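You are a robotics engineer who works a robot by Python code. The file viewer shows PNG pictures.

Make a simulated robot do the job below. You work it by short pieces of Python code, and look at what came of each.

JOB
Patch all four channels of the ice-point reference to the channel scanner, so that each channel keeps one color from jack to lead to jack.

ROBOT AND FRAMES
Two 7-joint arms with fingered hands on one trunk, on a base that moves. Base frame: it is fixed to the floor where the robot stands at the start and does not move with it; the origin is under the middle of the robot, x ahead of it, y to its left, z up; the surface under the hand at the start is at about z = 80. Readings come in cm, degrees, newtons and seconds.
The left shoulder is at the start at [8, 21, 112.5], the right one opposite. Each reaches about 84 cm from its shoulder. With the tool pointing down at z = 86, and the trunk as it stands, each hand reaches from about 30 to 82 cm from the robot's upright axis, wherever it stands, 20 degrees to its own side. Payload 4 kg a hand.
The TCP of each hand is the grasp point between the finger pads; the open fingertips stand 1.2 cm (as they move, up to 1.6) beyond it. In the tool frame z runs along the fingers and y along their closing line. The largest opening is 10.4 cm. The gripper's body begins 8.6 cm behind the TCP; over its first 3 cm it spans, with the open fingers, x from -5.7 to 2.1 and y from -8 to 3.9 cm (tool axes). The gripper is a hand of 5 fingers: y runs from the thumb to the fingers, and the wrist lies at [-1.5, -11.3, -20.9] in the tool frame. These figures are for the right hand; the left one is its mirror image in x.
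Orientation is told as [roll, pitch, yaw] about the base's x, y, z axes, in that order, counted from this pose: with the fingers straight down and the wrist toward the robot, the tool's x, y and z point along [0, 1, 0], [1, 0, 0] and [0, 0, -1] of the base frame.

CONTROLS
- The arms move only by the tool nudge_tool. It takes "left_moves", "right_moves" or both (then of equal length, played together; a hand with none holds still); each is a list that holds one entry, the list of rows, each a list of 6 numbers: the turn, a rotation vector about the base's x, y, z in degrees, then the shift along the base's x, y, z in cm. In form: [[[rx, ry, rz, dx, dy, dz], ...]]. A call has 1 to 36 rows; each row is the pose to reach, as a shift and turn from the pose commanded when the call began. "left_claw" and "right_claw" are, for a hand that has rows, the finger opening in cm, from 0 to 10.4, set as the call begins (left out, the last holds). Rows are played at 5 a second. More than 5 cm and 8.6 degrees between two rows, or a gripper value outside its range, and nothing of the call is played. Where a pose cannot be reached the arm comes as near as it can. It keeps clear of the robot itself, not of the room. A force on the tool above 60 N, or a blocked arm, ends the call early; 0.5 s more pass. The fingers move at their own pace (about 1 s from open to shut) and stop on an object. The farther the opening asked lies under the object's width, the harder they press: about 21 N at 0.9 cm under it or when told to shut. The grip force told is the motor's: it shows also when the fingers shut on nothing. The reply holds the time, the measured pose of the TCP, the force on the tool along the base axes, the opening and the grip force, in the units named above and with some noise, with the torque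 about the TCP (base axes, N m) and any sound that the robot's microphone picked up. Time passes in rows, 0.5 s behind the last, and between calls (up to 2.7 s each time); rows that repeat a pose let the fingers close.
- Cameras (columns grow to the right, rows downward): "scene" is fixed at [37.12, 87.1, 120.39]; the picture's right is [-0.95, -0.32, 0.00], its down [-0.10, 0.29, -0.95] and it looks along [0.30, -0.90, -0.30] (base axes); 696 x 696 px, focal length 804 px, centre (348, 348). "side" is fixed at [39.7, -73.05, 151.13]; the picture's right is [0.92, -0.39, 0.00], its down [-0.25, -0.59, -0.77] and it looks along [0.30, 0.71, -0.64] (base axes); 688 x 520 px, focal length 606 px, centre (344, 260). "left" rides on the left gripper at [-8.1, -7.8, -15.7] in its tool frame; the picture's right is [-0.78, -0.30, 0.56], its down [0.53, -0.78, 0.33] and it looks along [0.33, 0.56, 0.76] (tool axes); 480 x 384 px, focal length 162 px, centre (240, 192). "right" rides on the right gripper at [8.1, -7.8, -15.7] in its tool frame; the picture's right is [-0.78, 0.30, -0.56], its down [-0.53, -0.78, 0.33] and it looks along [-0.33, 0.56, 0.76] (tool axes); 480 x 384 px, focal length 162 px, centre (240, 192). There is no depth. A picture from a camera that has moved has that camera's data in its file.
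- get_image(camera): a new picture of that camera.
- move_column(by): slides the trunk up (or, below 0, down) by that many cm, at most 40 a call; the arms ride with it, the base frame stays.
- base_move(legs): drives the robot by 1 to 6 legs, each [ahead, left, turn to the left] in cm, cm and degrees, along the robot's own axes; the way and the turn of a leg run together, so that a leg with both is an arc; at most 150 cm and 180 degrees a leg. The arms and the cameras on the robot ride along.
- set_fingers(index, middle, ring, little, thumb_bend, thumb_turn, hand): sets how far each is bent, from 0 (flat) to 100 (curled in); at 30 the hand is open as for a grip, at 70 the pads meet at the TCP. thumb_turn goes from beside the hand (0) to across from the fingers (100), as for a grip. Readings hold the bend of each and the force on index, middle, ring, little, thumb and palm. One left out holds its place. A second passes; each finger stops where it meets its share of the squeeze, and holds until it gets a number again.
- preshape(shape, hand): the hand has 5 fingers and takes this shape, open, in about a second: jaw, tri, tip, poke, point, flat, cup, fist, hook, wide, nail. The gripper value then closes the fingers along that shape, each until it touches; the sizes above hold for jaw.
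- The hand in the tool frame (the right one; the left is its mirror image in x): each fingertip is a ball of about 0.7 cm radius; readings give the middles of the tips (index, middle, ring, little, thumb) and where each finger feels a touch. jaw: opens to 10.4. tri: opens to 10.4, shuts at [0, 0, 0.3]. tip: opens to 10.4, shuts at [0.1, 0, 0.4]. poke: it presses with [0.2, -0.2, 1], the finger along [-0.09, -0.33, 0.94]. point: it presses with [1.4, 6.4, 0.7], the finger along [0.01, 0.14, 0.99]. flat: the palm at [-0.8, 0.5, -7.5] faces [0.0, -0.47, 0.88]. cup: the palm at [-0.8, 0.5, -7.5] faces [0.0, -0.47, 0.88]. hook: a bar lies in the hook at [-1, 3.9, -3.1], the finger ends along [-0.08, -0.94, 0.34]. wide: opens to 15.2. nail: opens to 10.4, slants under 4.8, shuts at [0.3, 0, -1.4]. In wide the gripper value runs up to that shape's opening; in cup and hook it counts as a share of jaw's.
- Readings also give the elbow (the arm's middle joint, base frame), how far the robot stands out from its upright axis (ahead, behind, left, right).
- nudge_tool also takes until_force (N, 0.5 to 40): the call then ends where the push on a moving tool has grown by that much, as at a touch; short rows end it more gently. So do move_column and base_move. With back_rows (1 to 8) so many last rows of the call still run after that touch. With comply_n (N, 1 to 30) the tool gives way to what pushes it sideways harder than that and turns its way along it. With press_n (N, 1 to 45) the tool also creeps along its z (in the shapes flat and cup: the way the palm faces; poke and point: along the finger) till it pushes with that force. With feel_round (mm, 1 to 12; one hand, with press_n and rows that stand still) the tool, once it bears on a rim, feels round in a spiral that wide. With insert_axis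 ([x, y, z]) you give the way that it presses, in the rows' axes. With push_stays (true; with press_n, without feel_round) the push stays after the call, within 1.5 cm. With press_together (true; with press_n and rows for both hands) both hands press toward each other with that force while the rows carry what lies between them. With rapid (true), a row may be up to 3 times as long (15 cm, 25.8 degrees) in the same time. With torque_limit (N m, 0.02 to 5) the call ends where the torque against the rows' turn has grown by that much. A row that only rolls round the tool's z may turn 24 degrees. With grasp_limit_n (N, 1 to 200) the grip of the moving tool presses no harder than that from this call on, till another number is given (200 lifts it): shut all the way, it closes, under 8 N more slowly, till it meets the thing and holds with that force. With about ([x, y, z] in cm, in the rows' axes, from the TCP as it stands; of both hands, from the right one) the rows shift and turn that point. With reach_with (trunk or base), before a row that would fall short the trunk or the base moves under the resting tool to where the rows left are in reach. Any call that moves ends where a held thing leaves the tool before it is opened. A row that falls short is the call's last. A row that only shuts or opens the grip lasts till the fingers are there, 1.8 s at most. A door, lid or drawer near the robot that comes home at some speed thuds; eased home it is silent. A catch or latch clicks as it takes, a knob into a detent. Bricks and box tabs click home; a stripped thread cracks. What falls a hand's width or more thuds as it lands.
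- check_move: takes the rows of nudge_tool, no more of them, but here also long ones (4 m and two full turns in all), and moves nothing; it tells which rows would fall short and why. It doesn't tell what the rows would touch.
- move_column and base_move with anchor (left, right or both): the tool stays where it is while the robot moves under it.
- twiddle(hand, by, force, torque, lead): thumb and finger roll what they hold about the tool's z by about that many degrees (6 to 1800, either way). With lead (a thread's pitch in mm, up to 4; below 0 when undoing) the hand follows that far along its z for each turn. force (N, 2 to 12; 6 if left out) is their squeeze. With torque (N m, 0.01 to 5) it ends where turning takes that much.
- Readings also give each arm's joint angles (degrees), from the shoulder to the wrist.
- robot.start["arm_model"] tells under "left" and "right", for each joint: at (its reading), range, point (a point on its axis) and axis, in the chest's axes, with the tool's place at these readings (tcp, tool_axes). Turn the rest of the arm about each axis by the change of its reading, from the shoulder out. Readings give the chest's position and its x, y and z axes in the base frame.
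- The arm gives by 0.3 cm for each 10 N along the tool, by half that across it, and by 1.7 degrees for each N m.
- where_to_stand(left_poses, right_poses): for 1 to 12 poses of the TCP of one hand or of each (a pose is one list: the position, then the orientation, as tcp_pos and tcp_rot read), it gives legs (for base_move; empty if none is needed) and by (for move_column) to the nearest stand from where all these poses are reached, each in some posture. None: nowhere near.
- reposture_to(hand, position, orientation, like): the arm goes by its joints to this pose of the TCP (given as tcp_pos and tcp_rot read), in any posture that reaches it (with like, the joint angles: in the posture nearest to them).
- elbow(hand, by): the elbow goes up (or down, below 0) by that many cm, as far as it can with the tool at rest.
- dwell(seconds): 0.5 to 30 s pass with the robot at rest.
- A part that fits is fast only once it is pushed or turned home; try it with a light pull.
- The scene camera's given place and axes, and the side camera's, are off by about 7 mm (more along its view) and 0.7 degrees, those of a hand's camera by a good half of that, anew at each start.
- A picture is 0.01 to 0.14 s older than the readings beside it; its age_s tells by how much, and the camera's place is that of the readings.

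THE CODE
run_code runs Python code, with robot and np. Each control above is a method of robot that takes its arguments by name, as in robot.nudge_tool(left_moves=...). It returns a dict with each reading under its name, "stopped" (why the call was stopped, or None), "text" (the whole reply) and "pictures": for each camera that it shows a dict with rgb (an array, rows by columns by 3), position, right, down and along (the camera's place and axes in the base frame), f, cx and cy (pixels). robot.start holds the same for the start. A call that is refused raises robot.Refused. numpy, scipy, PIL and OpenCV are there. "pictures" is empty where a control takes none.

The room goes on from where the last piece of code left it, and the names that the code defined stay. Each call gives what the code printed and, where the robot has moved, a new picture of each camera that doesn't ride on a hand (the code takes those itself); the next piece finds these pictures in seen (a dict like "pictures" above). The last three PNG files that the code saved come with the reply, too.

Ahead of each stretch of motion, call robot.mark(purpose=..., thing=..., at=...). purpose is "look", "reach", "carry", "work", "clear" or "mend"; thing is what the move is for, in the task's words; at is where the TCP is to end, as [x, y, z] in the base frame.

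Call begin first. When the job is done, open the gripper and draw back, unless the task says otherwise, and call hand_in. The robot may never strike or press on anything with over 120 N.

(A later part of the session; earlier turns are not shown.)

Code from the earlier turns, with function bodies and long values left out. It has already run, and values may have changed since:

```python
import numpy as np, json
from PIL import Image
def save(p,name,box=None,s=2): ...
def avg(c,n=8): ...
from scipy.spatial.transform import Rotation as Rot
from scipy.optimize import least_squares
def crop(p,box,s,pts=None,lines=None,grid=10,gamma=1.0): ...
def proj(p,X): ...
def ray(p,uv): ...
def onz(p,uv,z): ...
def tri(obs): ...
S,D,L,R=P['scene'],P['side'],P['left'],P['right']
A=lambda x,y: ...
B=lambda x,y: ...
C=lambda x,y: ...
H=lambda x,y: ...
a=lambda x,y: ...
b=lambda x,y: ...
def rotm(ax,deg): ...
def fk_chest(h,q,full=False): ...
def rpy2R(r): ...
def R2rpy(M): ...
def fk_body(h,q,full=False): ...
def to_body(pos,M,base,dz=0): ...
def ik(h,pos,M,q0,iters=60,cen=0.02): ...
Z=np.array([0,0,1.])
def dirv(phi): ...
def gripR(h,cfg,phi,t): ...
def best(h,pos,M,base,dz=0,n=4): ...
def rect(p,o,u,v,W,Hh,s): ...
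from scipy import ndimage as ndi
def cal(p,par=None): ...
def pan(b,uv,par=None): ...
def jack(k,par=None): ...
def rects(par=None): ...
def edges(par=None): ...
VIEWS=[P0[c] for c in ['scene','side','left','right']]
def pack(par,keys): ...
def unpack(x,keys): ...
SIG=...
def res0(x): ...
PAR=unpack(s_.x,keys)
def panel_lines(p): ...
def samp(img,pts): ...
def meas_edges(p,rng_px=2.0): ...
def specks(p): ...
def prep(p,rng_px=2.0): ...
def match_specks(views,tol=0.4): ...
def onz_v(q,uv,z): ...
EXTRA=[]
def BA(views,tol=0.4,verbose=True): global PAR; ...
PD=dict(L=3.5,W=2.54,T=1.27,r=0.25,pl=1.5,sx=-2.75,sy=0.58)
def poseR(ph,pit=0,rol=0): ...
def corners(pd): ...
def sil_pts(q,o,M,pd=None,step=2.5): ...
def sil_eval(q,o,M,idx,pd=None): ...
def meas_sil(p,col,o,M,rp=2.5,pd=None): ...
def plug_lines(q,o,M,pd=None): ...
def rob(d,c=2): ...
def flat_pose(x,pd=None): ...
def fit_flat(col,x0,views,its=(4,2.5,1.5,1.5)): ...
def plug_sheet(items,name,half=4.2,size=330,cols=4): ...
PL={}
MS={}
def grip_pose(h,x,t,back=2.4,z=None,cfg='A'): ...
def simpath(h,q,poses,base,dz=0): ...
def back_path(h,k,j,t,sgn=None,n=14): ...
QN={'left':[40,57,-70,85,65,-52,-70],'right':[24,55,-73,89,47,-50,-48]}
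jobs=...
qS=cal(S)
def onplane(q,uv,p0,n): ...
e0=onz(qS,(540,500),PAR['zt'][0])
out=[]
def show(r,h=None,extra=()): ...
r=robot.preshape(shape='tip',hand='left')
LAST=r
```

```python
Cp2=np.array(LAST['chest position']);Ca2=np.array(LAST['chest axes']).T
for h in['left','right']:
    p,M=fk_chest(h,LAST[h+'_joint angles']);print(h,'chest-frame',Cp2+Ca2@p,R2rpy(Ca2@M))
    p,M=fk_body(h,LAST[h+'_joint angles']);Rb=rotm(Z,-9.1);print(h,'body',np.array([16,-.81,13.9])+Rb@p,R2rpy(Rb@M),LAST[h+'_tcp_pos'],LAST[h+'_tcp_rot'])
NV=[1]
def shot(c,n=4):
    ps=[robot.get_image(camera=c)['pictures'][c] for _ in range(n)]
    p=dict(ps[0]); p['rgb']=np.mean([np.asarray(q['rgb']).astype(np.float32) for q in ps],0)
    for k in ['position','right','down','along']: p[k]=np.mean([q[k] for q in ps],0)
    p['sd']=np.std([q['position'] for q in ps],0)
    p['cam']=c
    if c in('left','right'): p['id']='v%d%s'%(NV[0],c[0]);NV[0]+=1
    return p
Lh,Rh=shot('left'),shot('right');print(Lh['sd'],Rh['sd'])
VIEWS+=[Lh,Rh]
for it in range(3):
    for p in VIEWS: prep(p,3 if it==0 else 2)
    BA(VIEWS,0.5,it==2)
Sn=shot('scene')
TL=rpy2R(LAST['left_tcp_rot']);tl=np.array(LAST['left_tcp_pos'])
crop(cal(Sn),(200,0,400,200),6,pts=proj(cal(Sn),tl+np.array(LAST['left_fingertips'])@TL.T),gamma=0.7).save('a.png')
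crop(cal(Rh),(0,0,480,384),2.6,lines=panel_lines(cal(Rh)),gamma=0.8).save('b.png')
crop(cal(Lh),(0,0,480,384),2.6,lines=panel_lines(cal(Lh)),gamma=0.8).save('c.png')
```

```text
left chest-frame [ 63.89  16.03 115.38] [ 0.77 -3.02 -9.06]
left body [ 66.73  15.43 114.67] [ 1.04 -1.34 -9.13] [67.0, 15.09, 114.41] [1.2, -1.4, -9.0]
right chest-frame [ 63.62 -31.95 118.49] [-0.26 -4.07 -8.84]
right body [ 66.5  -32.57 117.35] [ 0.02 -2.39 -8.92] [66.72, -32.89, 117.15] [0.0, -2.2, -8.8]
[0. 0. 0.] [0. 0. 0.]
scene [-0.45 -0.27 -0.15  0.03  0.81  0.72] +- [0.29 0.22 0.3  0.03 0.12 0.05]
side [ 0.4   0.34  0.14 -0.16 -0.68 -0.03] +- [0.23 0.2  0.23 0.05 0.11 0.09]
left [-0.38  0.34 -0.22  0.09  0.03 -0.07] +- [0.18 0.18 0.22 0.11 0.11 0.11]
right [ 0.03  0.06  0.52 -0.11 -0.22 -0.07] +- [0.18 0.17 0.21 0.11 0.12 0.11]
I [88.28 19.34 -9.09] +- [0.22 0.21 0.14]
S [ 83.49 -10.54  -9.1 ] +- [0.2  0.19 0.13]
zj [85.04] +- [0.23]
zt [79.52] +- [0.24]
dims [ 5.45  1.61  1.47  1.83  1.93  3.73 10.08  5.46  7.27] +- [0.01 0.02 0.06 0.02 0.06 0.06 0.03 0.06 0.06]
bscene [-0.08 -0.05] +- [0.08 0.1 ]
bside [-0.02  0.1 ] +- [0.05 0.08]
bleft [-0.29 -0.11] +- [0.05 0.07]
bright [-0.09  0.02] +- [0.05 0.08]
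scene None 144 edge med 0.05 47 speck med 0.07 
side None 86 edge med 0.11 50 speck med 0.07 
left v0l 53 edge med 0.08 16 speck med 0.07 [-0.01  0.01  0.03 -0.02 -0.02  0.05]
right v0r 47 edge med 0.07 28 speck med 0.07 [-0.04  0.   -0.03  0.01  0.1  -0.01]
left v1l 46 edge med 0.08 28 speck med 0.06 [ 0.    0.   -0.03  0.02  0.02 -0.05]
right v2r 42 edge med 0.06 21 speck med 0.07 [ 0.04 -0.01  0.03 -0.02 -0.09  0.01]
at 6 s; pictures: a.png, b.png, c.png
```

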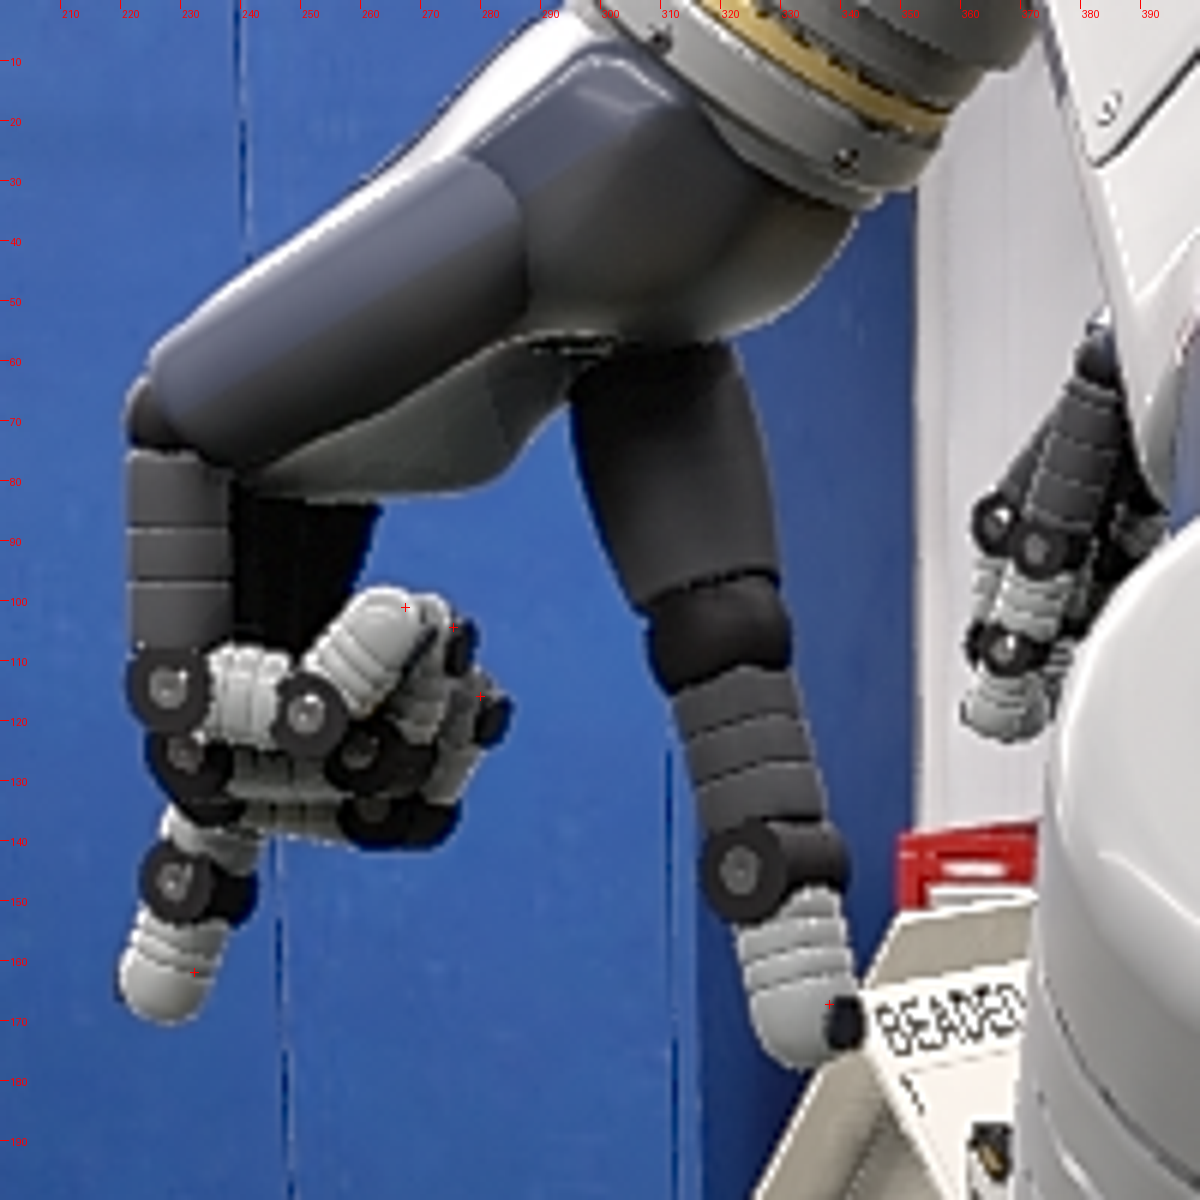

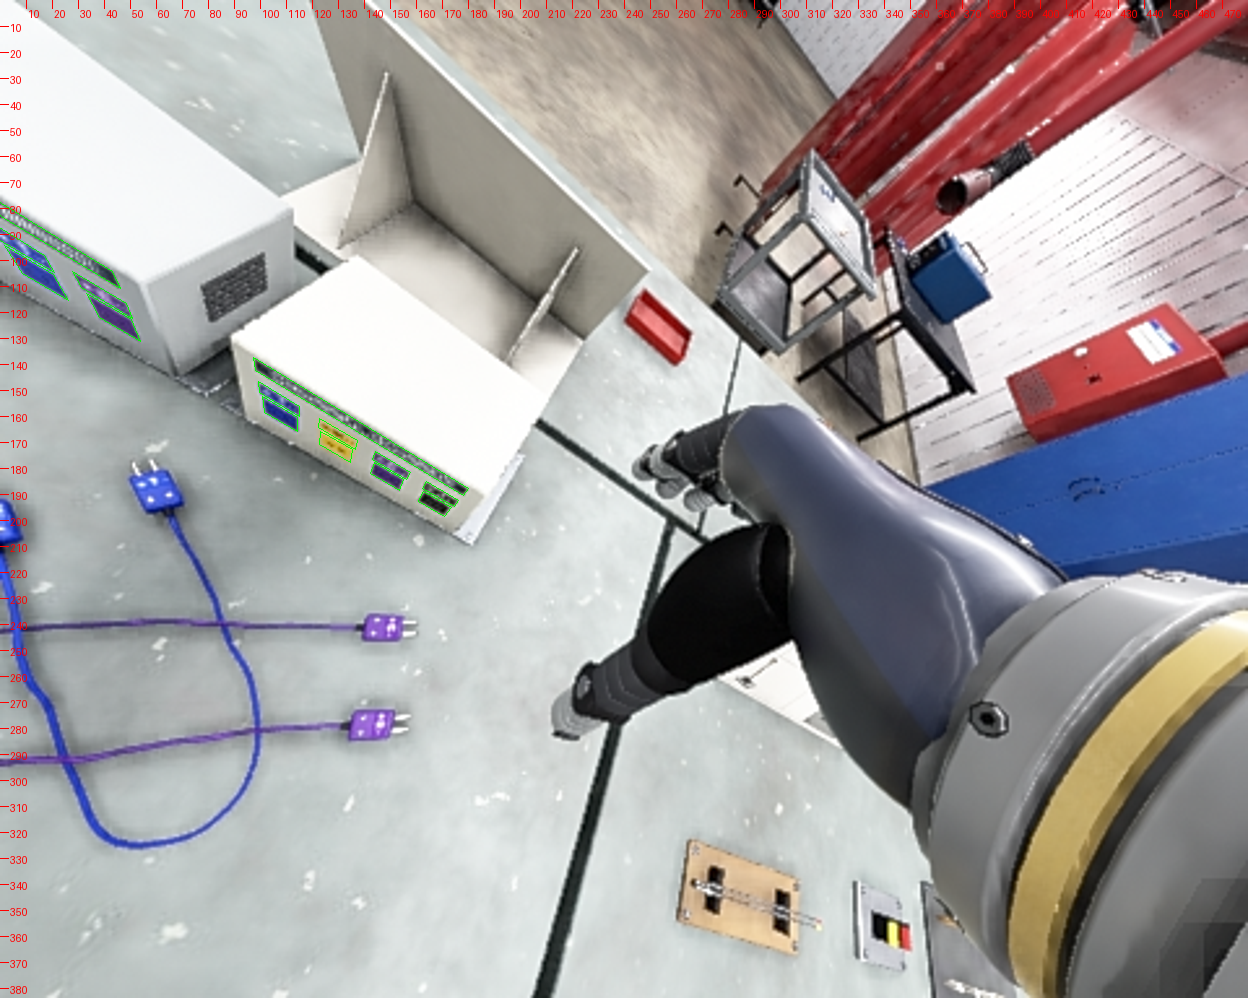

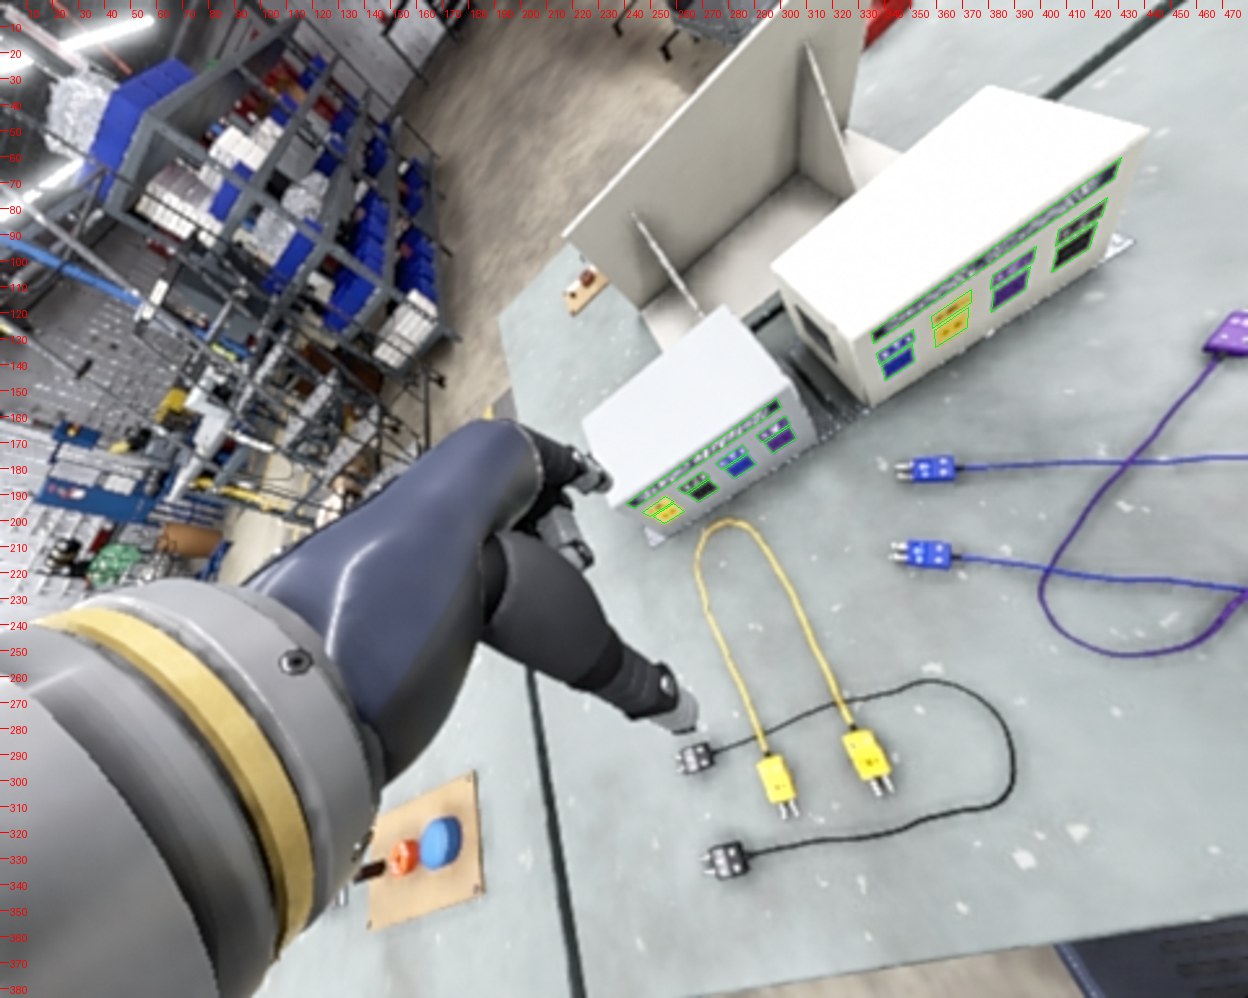

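```python
def cur(h,r=None):
    r=r or LAST;return np.array(r[h+'_tcp_pos']),rpy2R(r[h+'_tcp_rot'])
def rows_for(p0,M0,wps,vmax=3.2,wmax=6.5,ease=True,blend=0.0):
    # dense path through waypoints (pos,M), corners rounded, eased in time
    Ps=[p0]+[np.asarray(w[0],float) for w in wps];Ms=[M0]+[w[1] for w in wps]
    dp=[];dq=[]
    for i in range(len(wps)):
        rv=Rot.from_matrix(Ms[i+1]@Ms[i].T).as_rotvec()
        c=max(np.linalg.norm(Ps[i+1]-Ps[i])/vmax,np.degrees(np.linalg.norm(rv))/wmax,1e-3);n=max(int(c*20),1)
        for s in np.arange(n)/n:
            dp.append(Ps[i]+s*(Ps[i+1]-Ps[i]));dq.append(Rot.from_matrix(Rot.from_rotvec(rv*s).as_matrix()@Ms[i]).as_quat())
    dp.append(Ps[-1]);dq.append(Rot.from_matrix(Ms[-1]).as_quat());dp=np.array(dp);dq=np.array(dq)
    for i in range(1,len(dq)):
        if dq[i]@dq[i-1]<0:dq[i]*=-1
    if blend and len(dp)>8:
        k=min(int(blend*20*3)+1,len(dp)-1)
        f=lambda a:ndi.gaussian_filter1d(np.pad(a,((k,k),(0,0)),'reflect',reflect_type='odd'),blend*20,axis=0)[k:-k]
        dp=f(dp);dq=f(dq)
    tot=(len(dp)-1)/20
    n=int(np.ceil(tot))+(3 if ease else 0);n=max(n,1)
    v=np.minimum(np.minimum(np.arange(n)+1,n-np.arange(n))/3.0,1) if ease else np.ones(n)
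    s=np.cumsum(v)/v.sum()*(len(dp)-1);rows=[]
    for x in s:
        p=np.array([np.interp(x,np.arange(len(dp)),dp[:,c]) for c in range(3)]);q=np.array([np.interp(x,np.arange(len(dq)),dq[:,c]) for c in range(4)])
        rows.append([*np.degrees(Rot.from_matrix(Rot.from_quat(q).as_matrix()@M0.T).as_rotvec()),*(p-p0)])
    return [[round(float(v),3) for v in r] for r in rows]
def brief(r,h):
    print('t',r.get('time'),'stopped:',r['stopped'])
    print('  pos',r[h+'_tcp_pos'],'rot',r[h+'_tcp_rot'],'F',r[h+'_ft_force'],'T',r[h+'_torque'],'w',r[h+'_grip_width'],'grip',r[h+'_grasp_force'],r[h+'_finger forces'])
    print('  tips',r[h+'_fingertips'][0],r[h+'_fingertips'][4],'q',r[h+'_joint angles'],'elbow',r[h+'_elbow'])
    std=['time','trunk travel left (down, up)','robot x, y, heading','stands out','chest position','chest axes','text','pictures','stopped']
    stdh=['tcp_pos','tcp_rot','ft_force','torque','grip_width','grasp_force','shape','bend','finger forces','fingertips','joint angles','elbow']
    for k in r:
        if k not in std and k.split('_',1)[-1] not in stdh: print('  ',k,':',r[k])
def nudge(h,rows,claw=None,**kw):
    global LAST
    a={h+'_moves':[rows]}
    if claw is not None:a[h+'_claw']=claw
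    r=robot.nudge_tool(**a,**kw);LAST=r;brief(r,h);return r
def go(h,wps,claw=None,check=True,vmax=3.2,wmax=6.5,blend=0.0,ease=True,**kw):
    rows=rows_for(*cur(h),wps,vmax,wmax,ease,blend)
    assert len(rows)<=36,len(rows)
    if check:
        c=robot.check_move(**{h+'_moves':[rows]})
        if 'every row is in reach' not in c['text']: print(c['text']);raise Exception('reach')
    return nudge(h,rows,claw,**kw)
TT=35;BACK=2.2
def refit(k,views):
    x,ms,e=fit_flat(k[0],PL[k],views,its=(3,2,1.5));print(k,x,round(e,2),[len(m) for m in ms]);PL[k]=x;return x
def pinch_pose(h,x,tipz=0.65,hgt=0.78):
    M=gripR(h,'A',x[2],TT);tip=np.array([x[0],x[1],PAR['zt'][0]+hgt])-BACK*dirv(x[2])
    return tip-M@np.array([0,0,tipz]),M
for k in PL: refit(k,MS[k][0])
p,M=pinch_pose('left',PL['T2'])
robot.mark(purpose='reach',thing='blue lead plug',at=[float(v) for v in p])
r=go('left',[(p+Z*3.5,M)],claw=4.2)
```

```text
K1 [ 57.14  26.9  167.5    0.03] 0.18 [35, 14, 10]
K2 [ 55.31  17.98 168.77   0.05] 0.2 [32, 18, 12]
J1 [55.55 37.   78.88  0.  ] 0.04 [24, 7, 4]
J2 [64.45 35.23 79.39  0.  ] 0.14 [24, 6, 4]
T1 [68.99  2.28 44.13  0.03] 0.21 [24, 17, 12, 12]
T2 [75.23 -4.18 47.62  0.03] 0.14 [23, 16, 12, 10]
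E1 [ 59.79 -31.87 -78.2    0.04] 0.24 [12, 23, 10]
E2 [ 68.54 -29.23 -73.32   0.04] 0.2 [12, 17, 14, 10]
t 9.9 stopped: None
  pos [73.45, -6.28, 84.37] rot [34.8, 0.0, -42.2] F [0.4, 0.5, 0.8] T [-0.01, -0.01, -0.01] w 4.25 grip 0.0 [0.0, 0.1, 0.0, 0.0, 0.0, 0.0]
  tips [0.03, 2.77, 0.4] [-0.03, -2.81, 0.34] q [13.8, 54.6, -96.7, 72.9, 5.5, -64.9, 39.6] elbow [51.48, 22.2, 109.41]
   left joints allow a turn about the tool's z of : [110.0, -90.0]
at 10 s; pictures: scene, side
```

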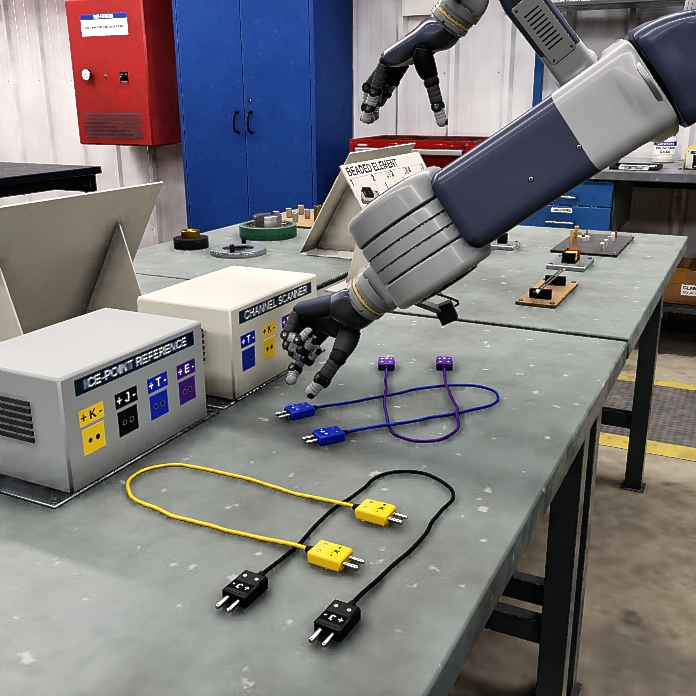

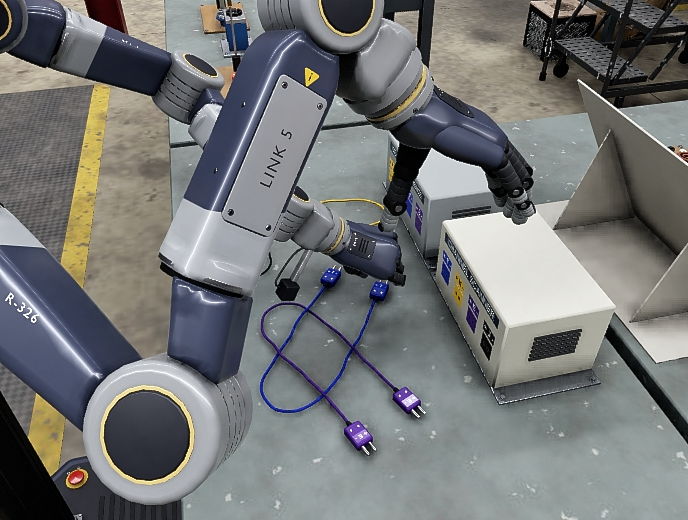

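```python
Lh=shot('left');Sn=shot('scene');Dn=shot('side');Rh=shot('right')
VIEWS+=[Lh]
for it in range(3):
    for p in VIEWS: prep(p,3.5 if it==0 else 2)
    BA(VIEWS,0.5,it==2)
def tips_w(h,r=None):
    r=r or LAST;p,M=cur(h,r);return p+np.array(r[h+'_fingertips'])@M.T
def ball(q,X,rad=0.7):
    th=np.linspace(0,6.3,20);d=X-q['position'];e1=np.cross(d,Z);e1/=np.linalg.norm(e1);e2=np.cross(d,e1);e2/=np.linalg.norm(e2)
    return (proj(q,X+rad*(np.cos(th)[:,None]*e1+np.sin(th)[:,None]*e2)),(255,128,0))
x=refit('T2',MS['T2'][0]+[Lh])
tw=tips_w('left');print(tw)
q=cal(Lh);crop(q,(120,100,400,330),4.5,lines=panel_lines(q)+plug_lines(q,*flat_pose(x))+[ball(q,tw[0]),ball(q,tw[4])],gamma=0.8).save('a.png')
q=cal(Sn);crop(q,(260,320,380,430),9,lines=plug_lines(q,*flat_pose(x))+[ball(q,tw[0]),ball(q,tw[4])],gamma=0.8).save('b.png')
```

```text
scene [-0.37 -0.82  0.54  0.03  0.84  0.73] +- [0.26 0.14 0.17 0.02 0.11 0.04]
side [ 0.4   0.09  0.23 -0.17 -0.65 -0.01] +- [0.2  0.15 0.18 0.05 0.1  0.08]
left [-0.27 -0.02 -0.44  0.11  0.05 -0.04] +- [0.11 0.12 0.18 0.1  0.07 0.08]
right [ 0.27  0.02  0.41 -0.13 -0.21 -0.04] +- [0.13 0.11 0.21 0.1  0.11 0.1 ]
I [88.11 18.94 -9.13] +- [0.19 0.12 0.12]
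S [ 83.34 -10.76  -9.12] +- [0.16 0.12 0.12]
zj [85.56] +- [0.17]
zt [80.08] +- [0.16]
dims [ 5.42  1.58  1.44  1.8   1.94  3.71 10.01  5.44  7.23] +- [0.01 0.01 0.05 0.01 0.06 0.06 0.02 0.06 0.06]
bscene [-0.02  0.03] +- [0.06 0.08]
bside [0.01 0.13] +- [0.05 0.08]
bleft [-0.23 -0.11] +- [0.05 0.06]
bright [-0.06  0.05] +- [0.04 0.07]
scene None 143 edge med 0.07 48 speck med 0.07 
side None 85 edge med 0.10 51 speck med 0.06 
left v0l 54 edge med 0.08 16 speck med 0.07 [ 0.    0.01  0.03 -0.02 -0.04  0.06]
right v0r 47 edge med 0.08 28 speck med 0.08 [-0.03 -0.   -0.03 -0.    0.08 -0.02]
left v1l 47 edge med 0.08 28 speck med 0.07 [-0.01  0.02 -0.01  0.05  0.04 -0.04]
right v2r 42 edge med 0.06 22 speck med 0.08 [ 0.03 -0.01  0.03 -0.   -0.07  0.02]
left v3l 96 edge med 0.08 15 speck med 0.07 [ 0.   -0.02 -0.03 -0.01  0.02 -0.02]
T2 [75.14 -4.44 47.59  0.02] 0.18 [23, 18, 12, 10, 20]
[[75.67 -7.95 84.06]
 [71.8  -7.44 88.76]
 [72.22 -6.74 90.38]
 [72.49 -6.16 91.6 ]
 [71.48 -4.27 84.07]]
at 10 s; pictures: a.png, b.png
```

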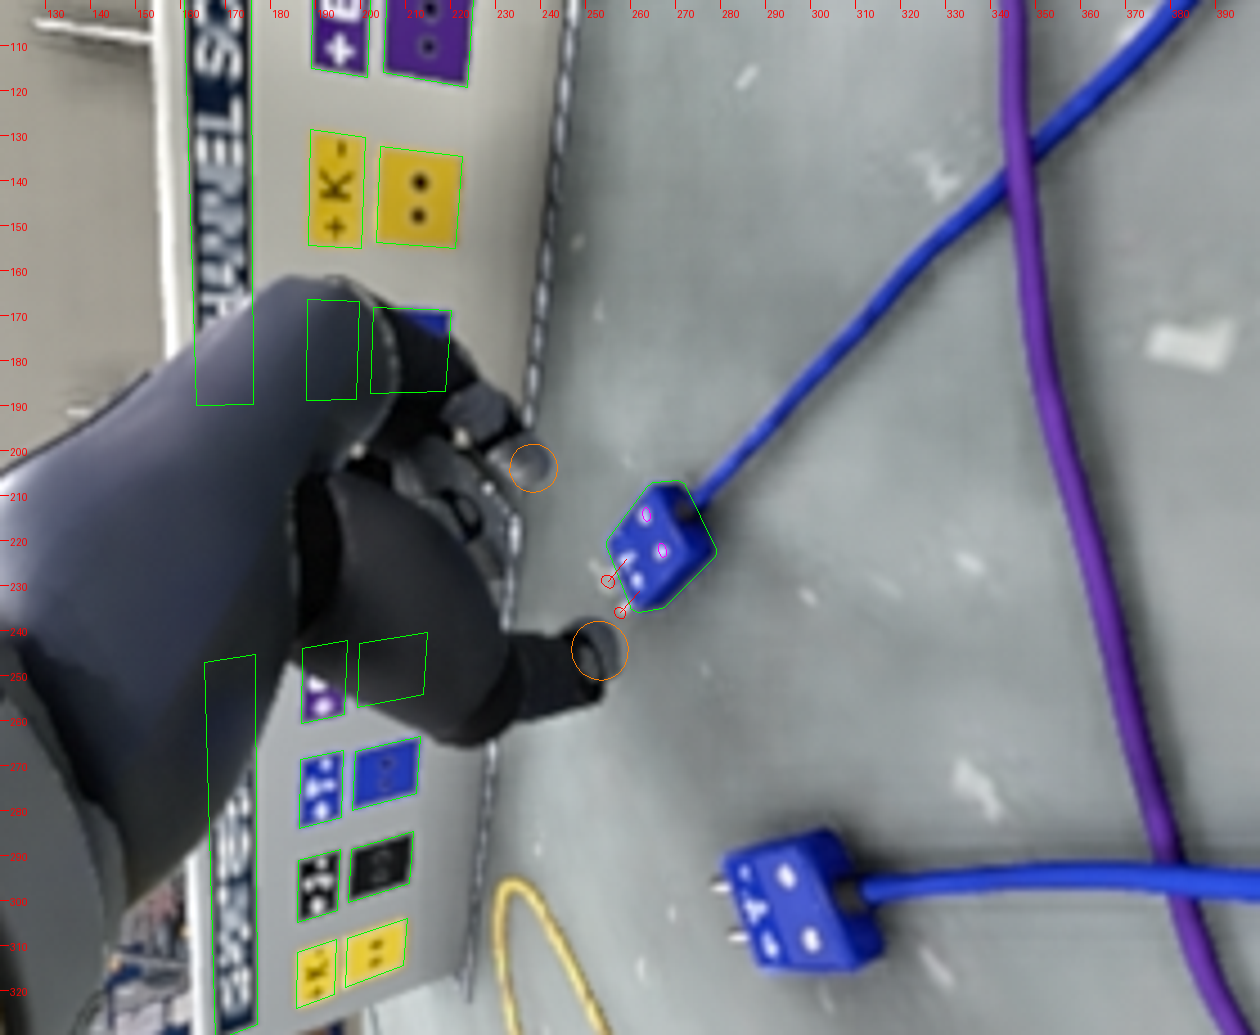

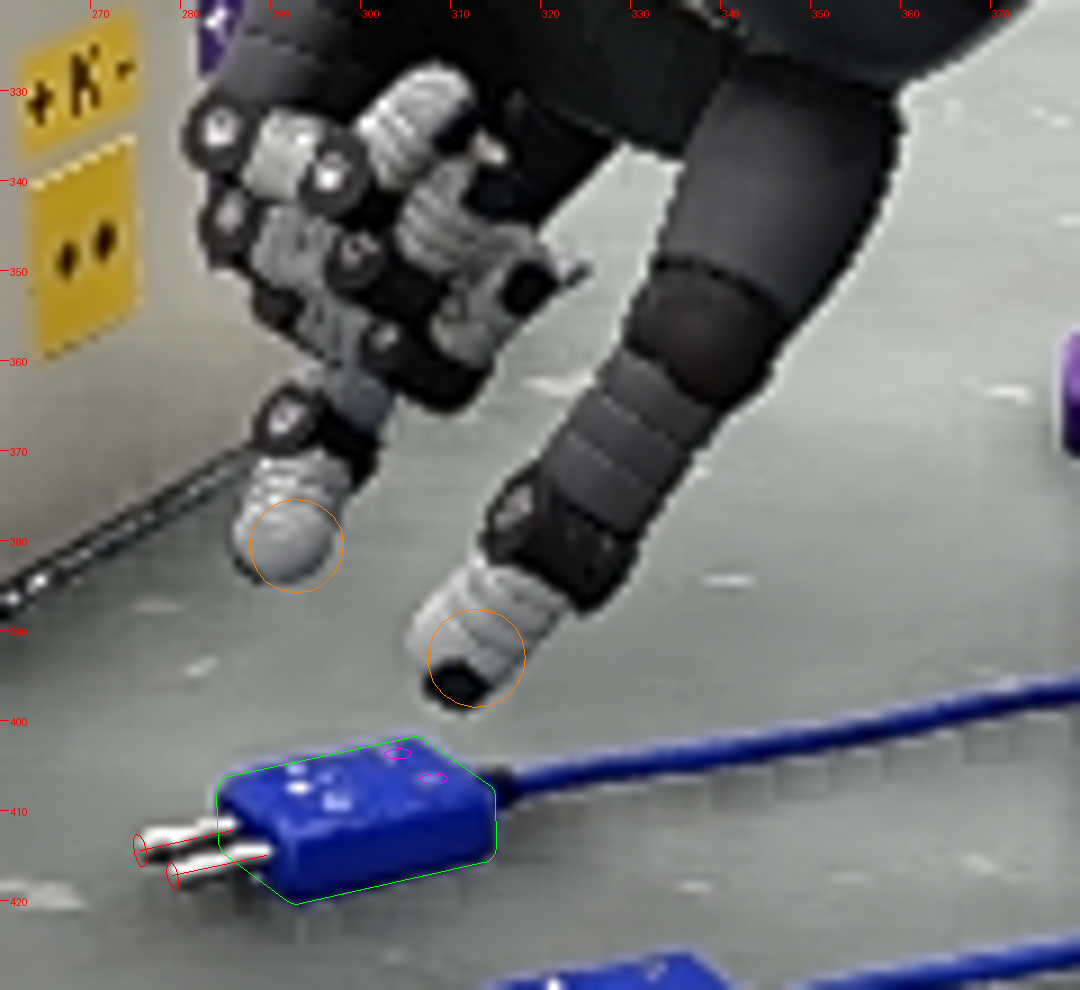

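```python
import inspect,re,textwrap
D0=np.array([5.4,1.6,1.45,1.8,1.9,3.7,10.0,5.45,7.25]);DS=np.array([.1,.1,.1,.1,.1,.1,.2,.2,.2])
def BA(views,tol=0.4,verbose=True,only=None):
    global PAR
    G=match_specks(views,tol)
    gi=np.array([i for i,g in enumerate(G) for _ in g['o']]);vi=np.array([v for g in G for v,_ in g['o']]);uvs=np.array([u for g in G for _,u in g['o']])
    keys=['scene','side','left','right','I','S','zj','zt','dims']+['b'+c for c in SIG]
    for p in views:
        if p.get('id'):
            PAR.setdefault(p['id'],np.zeros(6));keys.append(p['id'])
    if only: keys=only
    def res(x,parts=False):
        par=unpack(x,keys);r=[par[c]/SIG[c] for c in SIG]+[(par['dims']-D0)/DS]+[par['b'+c]/0.3 for c in SIG]
        r+=[par[p['id']]/p.get('sig',np.array([.03,.03,.03,.06,.06,.06])) for p in views if p.get('id')]
        r+=[np.atleast_1d(f(par)) for f in EXTRA]
        pri=np.concatenate(r)
        E=edges(par);cams=[cal(p,par) for p in views];re=[]
        for p,q in zip(views,cams):
            m=p['E']
            if len(m)==0: re.append(np.zeros(0));continue
            e=E[m[:,1].astype(int)];uv=e[:,0]+m[:,2:3]*(e[:,1]-e[:,0])
            X=np.where(m[:,:1]>0,pan('S',uv,par),pan('I',uv,par))
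            re.append(((proj(q,X)-m[:,3:5])*m[:,5:7]).sum(1)+par['b'+p['cam']][m[:,7].astype(int)])
        Xs=np.zeros((len(gi),3));w=np.zeros(len(gi))
        for k,q in enumerate(cams):
            s=vi==k
            if s.any():
                Xs[s],t=onz_v(q,uvs[s],par['zt'][0]); w[s]=(q['f']/t)**2*np.abs(q['position'][2]-80)/np.linalg.norm(Xs[s]-q['position'],axis=1)
        Xm=np.stack([np.bincount(gi,w*Xs[:,c]) for c in range(3)],1)/np.bincount(gi,w)[:,None]
        rs=np.zeros((len(gi),2))
        for k,q in enumerate(cams):
            s=vi==k
            if s.any(): rs[s]=proj(q,Xm[gi[s]])-uvs[s]
        if parts: return re,rs
        return np.concatenate([pri,rob(np.concatenate([np.concatenate(re)/0.2,rs.ravel()/0.25]))])
    s=least_squares(res,pack(PAR,keys),x_scale=0.1,max_nfev=25);PAR=unpack(s.x,keys)
    re,rs=res(s.x,True)
    if verbose:
        cov=np.linalg.pinv(s.jac.T@s.jac);sd=unpack(np.sqrt(np.diag(cov)),keys)
        for k in keys[:9]: print(k,PAR[k],'+-',sd[k])
        for i,p in list(enumerate(views))[-6:]: print(p['cam'],p.get('id'),len(re[i]),'edge med %.2f'%(np.median(np.abs(re[i])) if len(re[i]) else 0),(vi==i).sum(),'speck med %.2f'%(np.median(np.abs(rs[vi==i])) if (vi==i).any() else 0),PAR.get(p.get('id'),''))
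for it in range(2):
    for p in VIEWS: prep(p,2)
    BA(VIEWS,0.4,it==1)
for k in PL: refit(k,MS[k][0]+([Lh] if k[0]=='T' else []))
x=PL['T2']
q=cal(Sn);crop(q,(260,320,380,430),9,lines=plug_lines(q,*flat_pose(x))+[ball(q,tw[0]),ball(q,tw[4])],gamma=0.8).save('b.png')
```

```text
scene [-0.19 -0.84  0.66  0.03  0.78  0.73] +- [0.24 0.13 0.15 0.02 0.1  0.04]
side [ 0.3   0.05  0.42 -0.16 -0.67 -0.06] +- [0.17 0.13 0.16 0.03 0.08 0.07]
left [-0.25  0.06 -0.49  0.07  0.02 -0.07] +- [0.1  0.11 0.18 0.09 0.06 0.07]
right [ 0.17  0.03  0.39 -0.11 -0.24 -0.08] +- [0.11 0.09 0.2  0.09 0.09 0.09]
I [87.94 18.96 -9.08] +- [0.18 0.11 0.11]
S [ 83.2  -10.67  -9.08] +- [0.15 0.12 0.11]
zj [85.64] +- [0.16]
zt [80.16] +- [0.15]
dims [5.4  1.57 1.45 1.8  1.93 3.69 9.98 5.42 7.2 ] +- [0.01 0.01 0.05 0.01 0.05 0.05 0.02 0.05 0.05]
side None 85 edge med 0.10 52 speck med 0.06 
left v0l 54 edge med 0.07 16 speck med 0.08 [ 0.01 -0.    0.02 -0.04 -0.05  0.07]
right v0r 47 edge med 0.08 28 speck med 0.08 [-0.02 -0.01 -0.03 -0.01  0.08 -0.02]
left v1l 47 edge med 0.09 29 speck med 0.05 [-0.    0.01 -0.02  0.05  0.05 -0.05]
right v2r 42 edge med 0.07 22 speck med 0.07 [ 0.02  0.    0.03  0.01 -0.07  0.02]
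left v3l 96 edge med 0.08 15 speck med 0.07 [-0.01 -0.    0.   -0.01  0.01 -0.02]
K1 [ 57.04  26.45 167.53   0.03] 0.28 [35, 14, 10]
K2 [ 55.23  17.61 168.7    0.04] 0.24 [33, 18, 12]
J1 [55.47 36.5  79.36 -0.  ] 0.08 [24, 8, 4]
J2 [64.37 34.8  77.85 -0.02] 0.17 [15, 5, 3]
T1 [68.84  2.05 44.48 -0.  ] 0.2 [24, 17, 12, 13, 31]
T2 [75.03 -4.36 47.72  0.01] 0.17 [23, 18, 12, 10, 20]
E1 [ 59.71 -31.85 -78.46   0.03] 0.24 [12, 23, 10]
E2 [ 68.37 -29.23 -73.83   0.02] 0.15 [12, 17, 13, 10]
at 10 s; pictures: b.png
```

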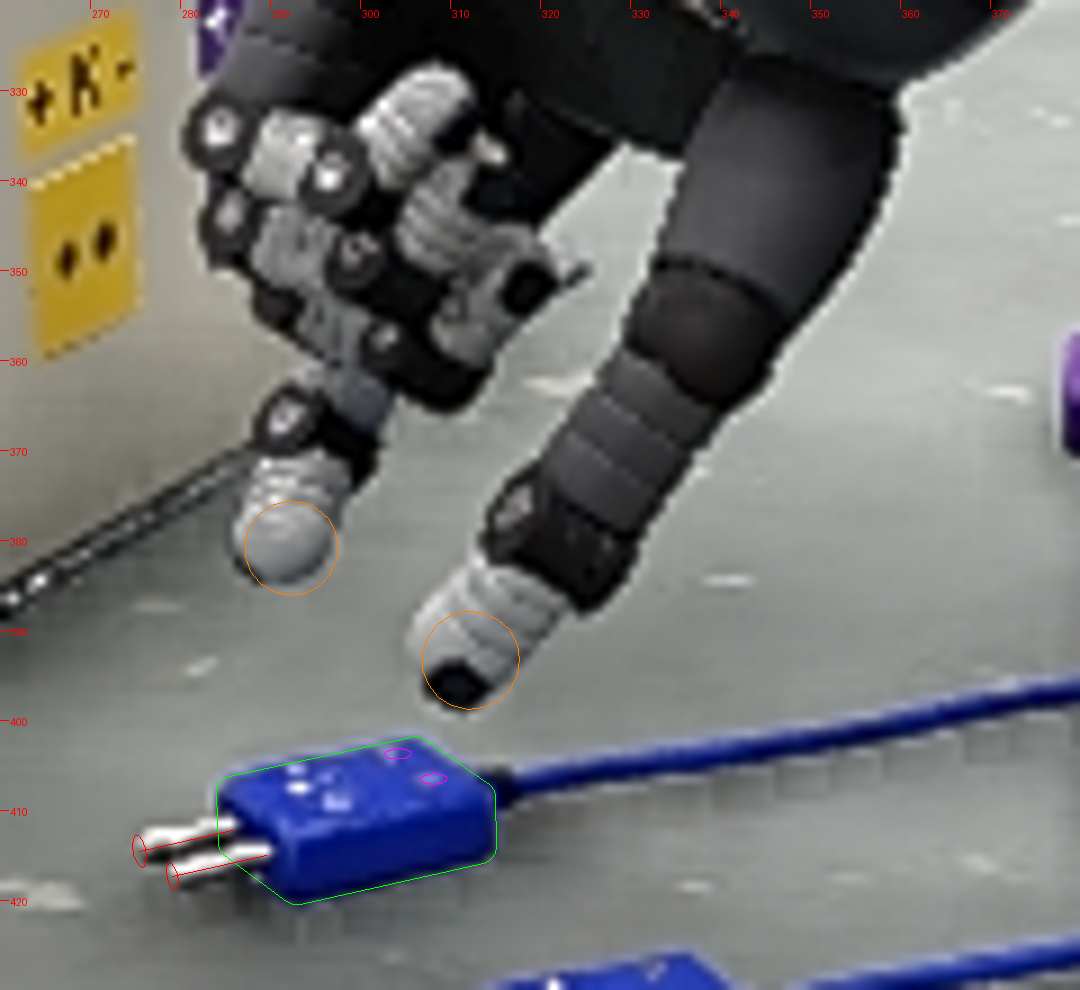

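```python
p,M=pinch_pose('left',PL['T2'],tipz=0.37,hgt=0.5);print(p)
p0,M0=cur('left')
rows=rows_for(p0,M0,[(p+Z*2.2,M),(p+Z*0.7,M)],vmax=0.8,ease=False)
last=np.array(rows[-1])
rows+=[list(map(float,last+np.array([0,0,0,0,0,-0.14*i]))) for i in range(1,6)]
r=nudge('left',rows,until_force=2.5)
print(tips_w('left')[[0,4]])
```

```text
[73.4  -6.14 80.96]
t 12.8 stopped: stopped in row 9 (left hand): the force on the tool changed by as much as was asked; the commanded pose now lies on the row's line, as far along as the tool got
  pos [73.32, -6.08, 81.05] rot [34.7, 0.3, -42.7] F [-0.3, -0.2, 0.2] T [0.01, 0.0, 0.01] w 4.25 grip 0.1 [0.2, 0.1, 0.0, 0.1, 0.1, 0.0]
  tips [0.03, 2.77, 0.4] [-0.03, -2.81, 0.34] q [12.8, 51.7, -97.5, 68.0, 2.3, -60.7, 41.4] elbow [50.54, 21.79, 108.28]
   left joints allow a turn about the tool's z of : [100.0, -80.0]
   stopped in row 9 (left hand) : the force on the tool changed by as much as was asked; the commanded pose now lies on the row's line, as far along as the tool got
[[75.53 -7.77 80.72]
 [71.37 -4.05 80.77]]
at 13 s; pictures: scene, side
```

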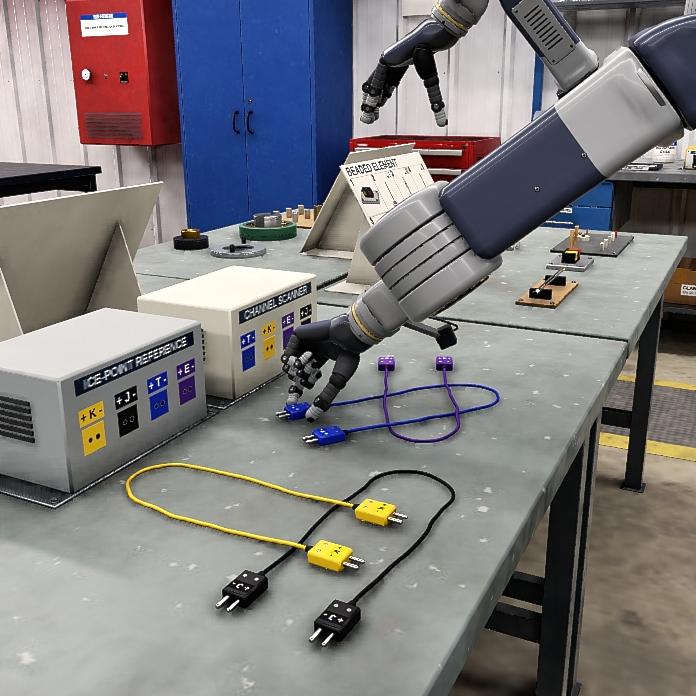

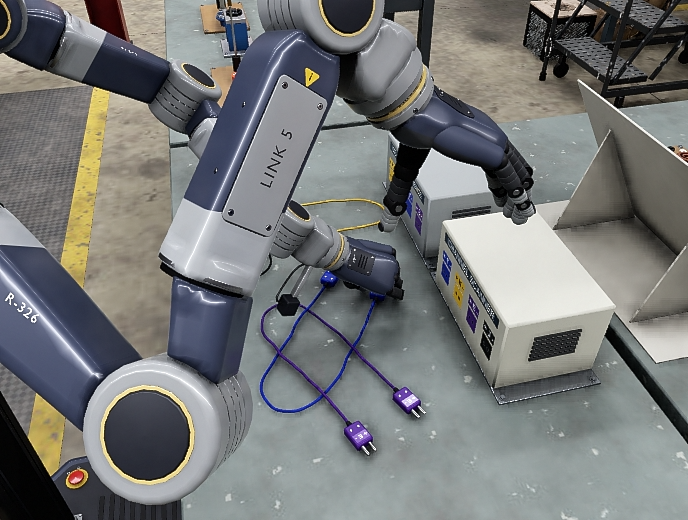

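```python
EXTRA[:]=[lambda par:(par['zt'][0]-80.0)/0.04]
r=nudge('left',[[0,0,0,0,0,0.04]],claw=0)
Lh=shot('left');Sn=shot('scene')
VIEWS+=[Lh]
for it in range(2):
    for p in VIEWS: prep(p,2)
    BA(VIEWS,0.4,it==1)
x0=refit('T2',MS['T2'][0]+[VIEWS[-2]]).copy()
tw=tips_w('left');print(tw[[0,4]])
def two(q1,q2,o,M,tw=None,name='a.png'):
    tiles=[]
    for q in(q1,q2):
        cw=o-M[:,0]*1.0;cc=proj(q,cw);hp=int(4.5*q['f']/((cw-q['position'])@q['along']));x,y=int(cc[0])-hp,int(cc[1])-hp
        tiles.append(crop(q,(x,y,x+2*hp,y+2*hp),700/(2*hp),lines=plug_lines(q,o,M)+([ball(q,tw[0]),ball(q,tw[4])] if tw is not None else []),gamma=0.8))
    im=Image.new('RGB',(1400,700));im.paste(tiles[0],(0,0));im.paste(tiles[1],(700,0));im.save(name)
two(cal(Lh),cal(Sn),*flat_pose(x0),tw)
```

```text
t 13.7 stopped: None
  pos [73.33, -6.08, 81.07] rot [34.9, 0.2, -42.7] F [0.8, -0.6, 0.5] T [-0.01, -0.04, -0.01] w 2.79 grip 0.0 [0.6, 0.0, 0.0, 0.0, 0.2, 0.1]
  tips [0.01, 2.12, 0.39] [0.06, -2.13, 0.29] q [12.8, 51.7, -97.5, 68.0, 2.3, -60.7, 41.4] elbow [50.54, 21.79, 108.28]
   left_touch : [[-0.32, 2.23, 1.27], None, None, None, None]
   left joints allow a turn about the tool's z of : [100.0, -80.0]
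scene [-0.3  -0.74  0.69  0.03  0.81  0.73] +- [0.2  0.05 0.1  0.02 0.09 0.03]
side [ 0.36  0.19  0.38 -0.16 -0.64 -0.04] +- [0.13 0.07 0.13 0.03 0.08 0.07]
left [-0.17 -0.   -0.4   0.07  0.01 -0.03] +- [0.05 0.08 0.08 0.09 0.05 0.06]
right [ 0.2   0.06  0.53 -0.13 -0.22 -0.06] +- [0.1  0.08 0.09 0.09 0.09 0.09]
I [88.06 18.9  -9.11] +- [0.12 0.09 0.1 ]
S [ 83.3  -10.76  -9.11] +- [0.09 0.1  0.1 ]
zj [85.51] +- [0.04]
zt [80.01] +- [0.04]
dims [5.41 1.57 1.47 1.79 1.92 3.66 9.99 5.41 7.18] +- [0.01 0.01 0.01 0.01 0.01 0.01 0.01 0.01 0.01]
left v0l 53 edge med 0.09 16 speck med 0.08 [ 0.01 -0.    0.02 -0.05 -0.05  0.07]
right v0r 47 edge med 0.08 28 speck med 0.09 [-0.02 -0.01 -0.03 -0.01  0.08 -0.02]
left v1l 47 edge med 0.09 28 speck med 0.06 [ 0.    0.01 -0.03  0.04  0.04 -0.05]
right v2r 42 edge med 0.07 22 speck med 0.07 [ 0.02  0.    0.03  0.   -0.08  0.02]
left v3l 96 edge med 0.08 15 speck med 0.05 [ 0.01 -0.03 -0.02 -0.05  0.02 -0.03]
left v5l 104 edge med 0.08 12 speck med 0.10 [-0.02  0.03  0.02  0.07 -0.01  0.02]
T2 [75.11 -4.44 47.71  0.01] 0.17 [23, 18, 12, 10, 20]
[[75.04 -7.35 80.75]
 [71.91 -4.48 80.87]]
at 14 s; pictures: scene, side, a.png
```

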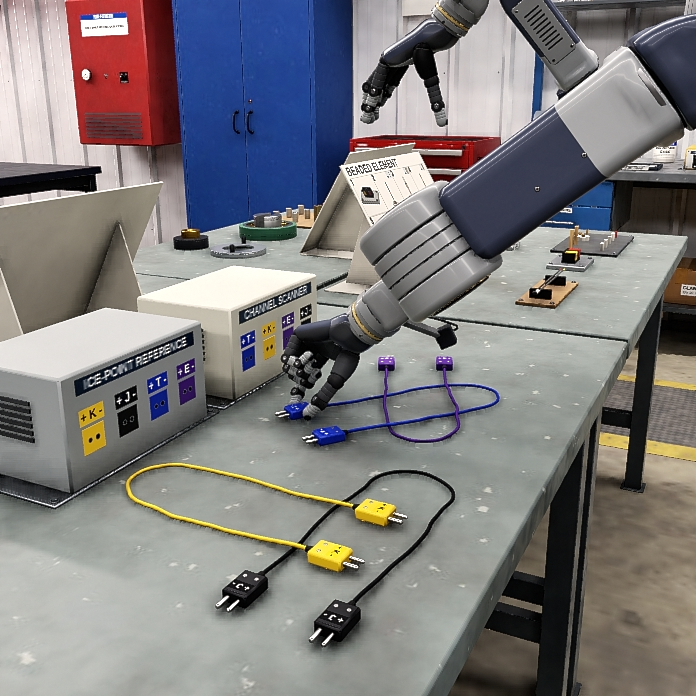

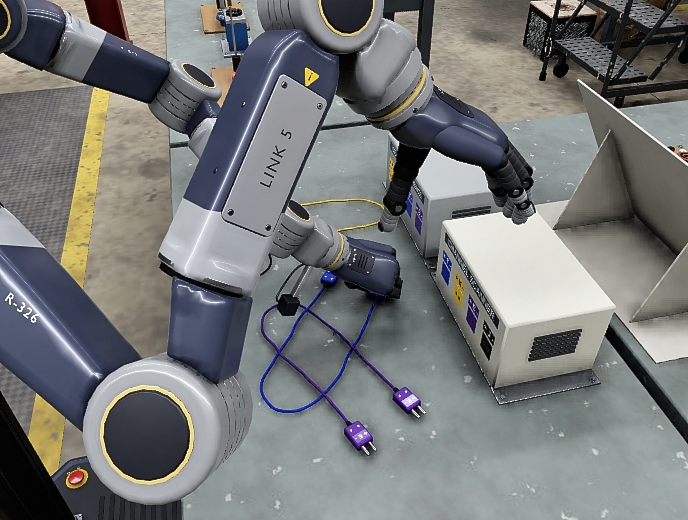

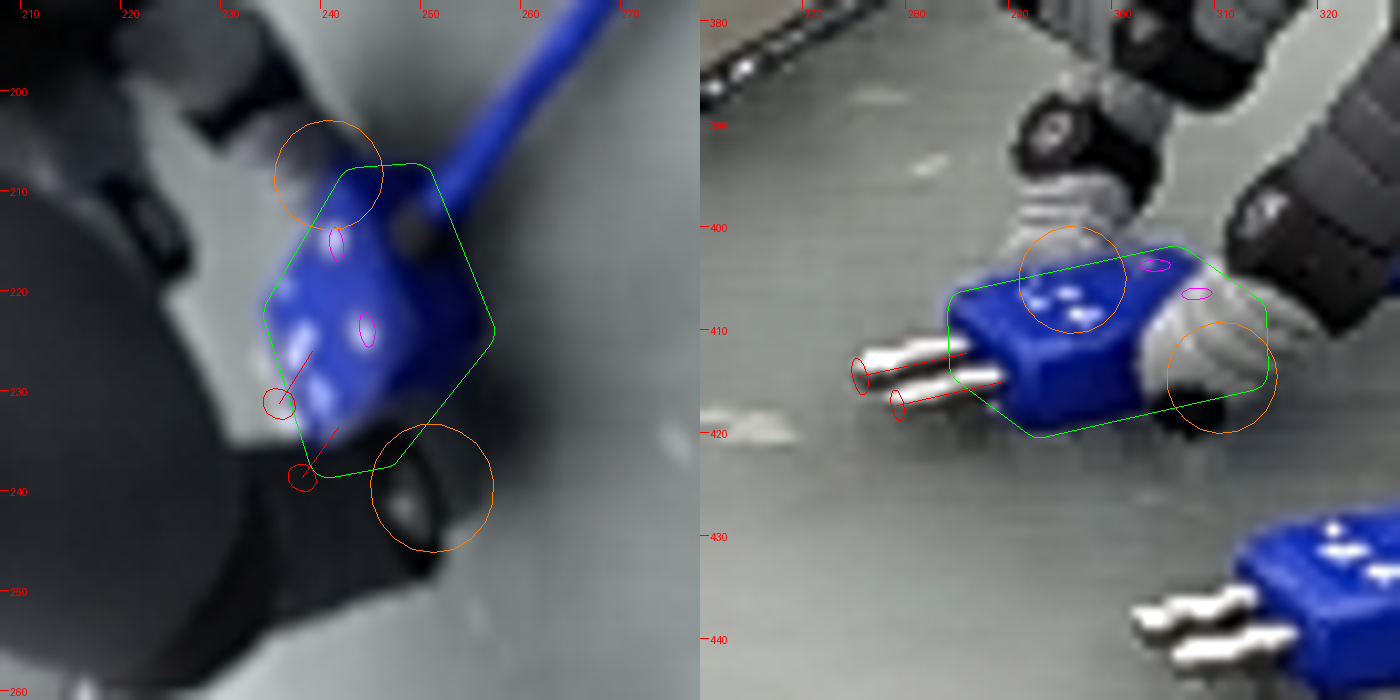

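```python
p0,M0=cur('left');o,Mp=flat_pose(x0)
GH=(M0.T@(o-p0),M0.T@Mp);print(GH)
def tool_for(j,gap,GH,up=0.0):
    Mj=poseR(PAR[j[0]][2]);oj=jack(j)-Mj[:,0]*(PD['pl']+gap)+Z*up
    Mt=Mj@GH[1].T;return oj-Mt@GH[0],Mt
pt,Mt=tool_for('ST',1.2,GH);print(pt,R2rpy(Mt))
robot.mark(purpose='carry',thing='blue lead plug to the scanner blue jack',at=[float(v) for v in tool_for('ST',-1.5,GH)[0]])
rows=[[0.]*6]*2+rows_for(p0,M0,[(p0+Z*2.5,M0),(pt-dirv(-9)*1.5+Z*0.3,Mt),(pt,Mt)],vmax=1.5,wmax=5.5,blend=0.6)
print(robot.check_move(left_moves=[rows])['text'])
r=nudge('left',rows,claw=0)
```

```text
(array([1.75, 0.2 , 1.72]), array([[ 0.82, -0.01,  0.57],
       [-0.01, -1.  , -0.  ],
       [ 0.57, -0.  , -0.82]]))
[78.28 -9.74 85.93] [ 34.9    0.2  -99.52]
every row is in reach
left fingertips at the last pose, as now bent (base frame): [[78.2, -11.7, 85.7], [76.5, -9.0, 90.4], [77.3, -8.9, 92.1], [77.9, -8.9, 93.2], [78.8, -7.8, 85.8]]
t 18.3 stopped: None
  pos [78.38, -9.76, 86.06] rot [34.9, 0.1, -99.3] F [-0.4, 0.0, -0.2] T [0.03, 0.02, 0.01] w 2.11 grip 9.9 [7.8, 0.0, 0.0, 0.0, 7.6, 0.0]
  tips [-0.02, 1.73, 0.37] [-0.08, -1.86, 0.3] q [9.6, 86.8, -142.5, 60.2, 51.5, 10.9, 9.4] elbow [57.23, 20.06, 126.37]
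   left_touch : [[0.07, 1.24, 0.37], None, None, None, [-0.08, -1.17, 0.3]]
   left joints allow a turn about the tool's z of : [0.0, -220.0]
at 18 s; pictures: scene, side
```

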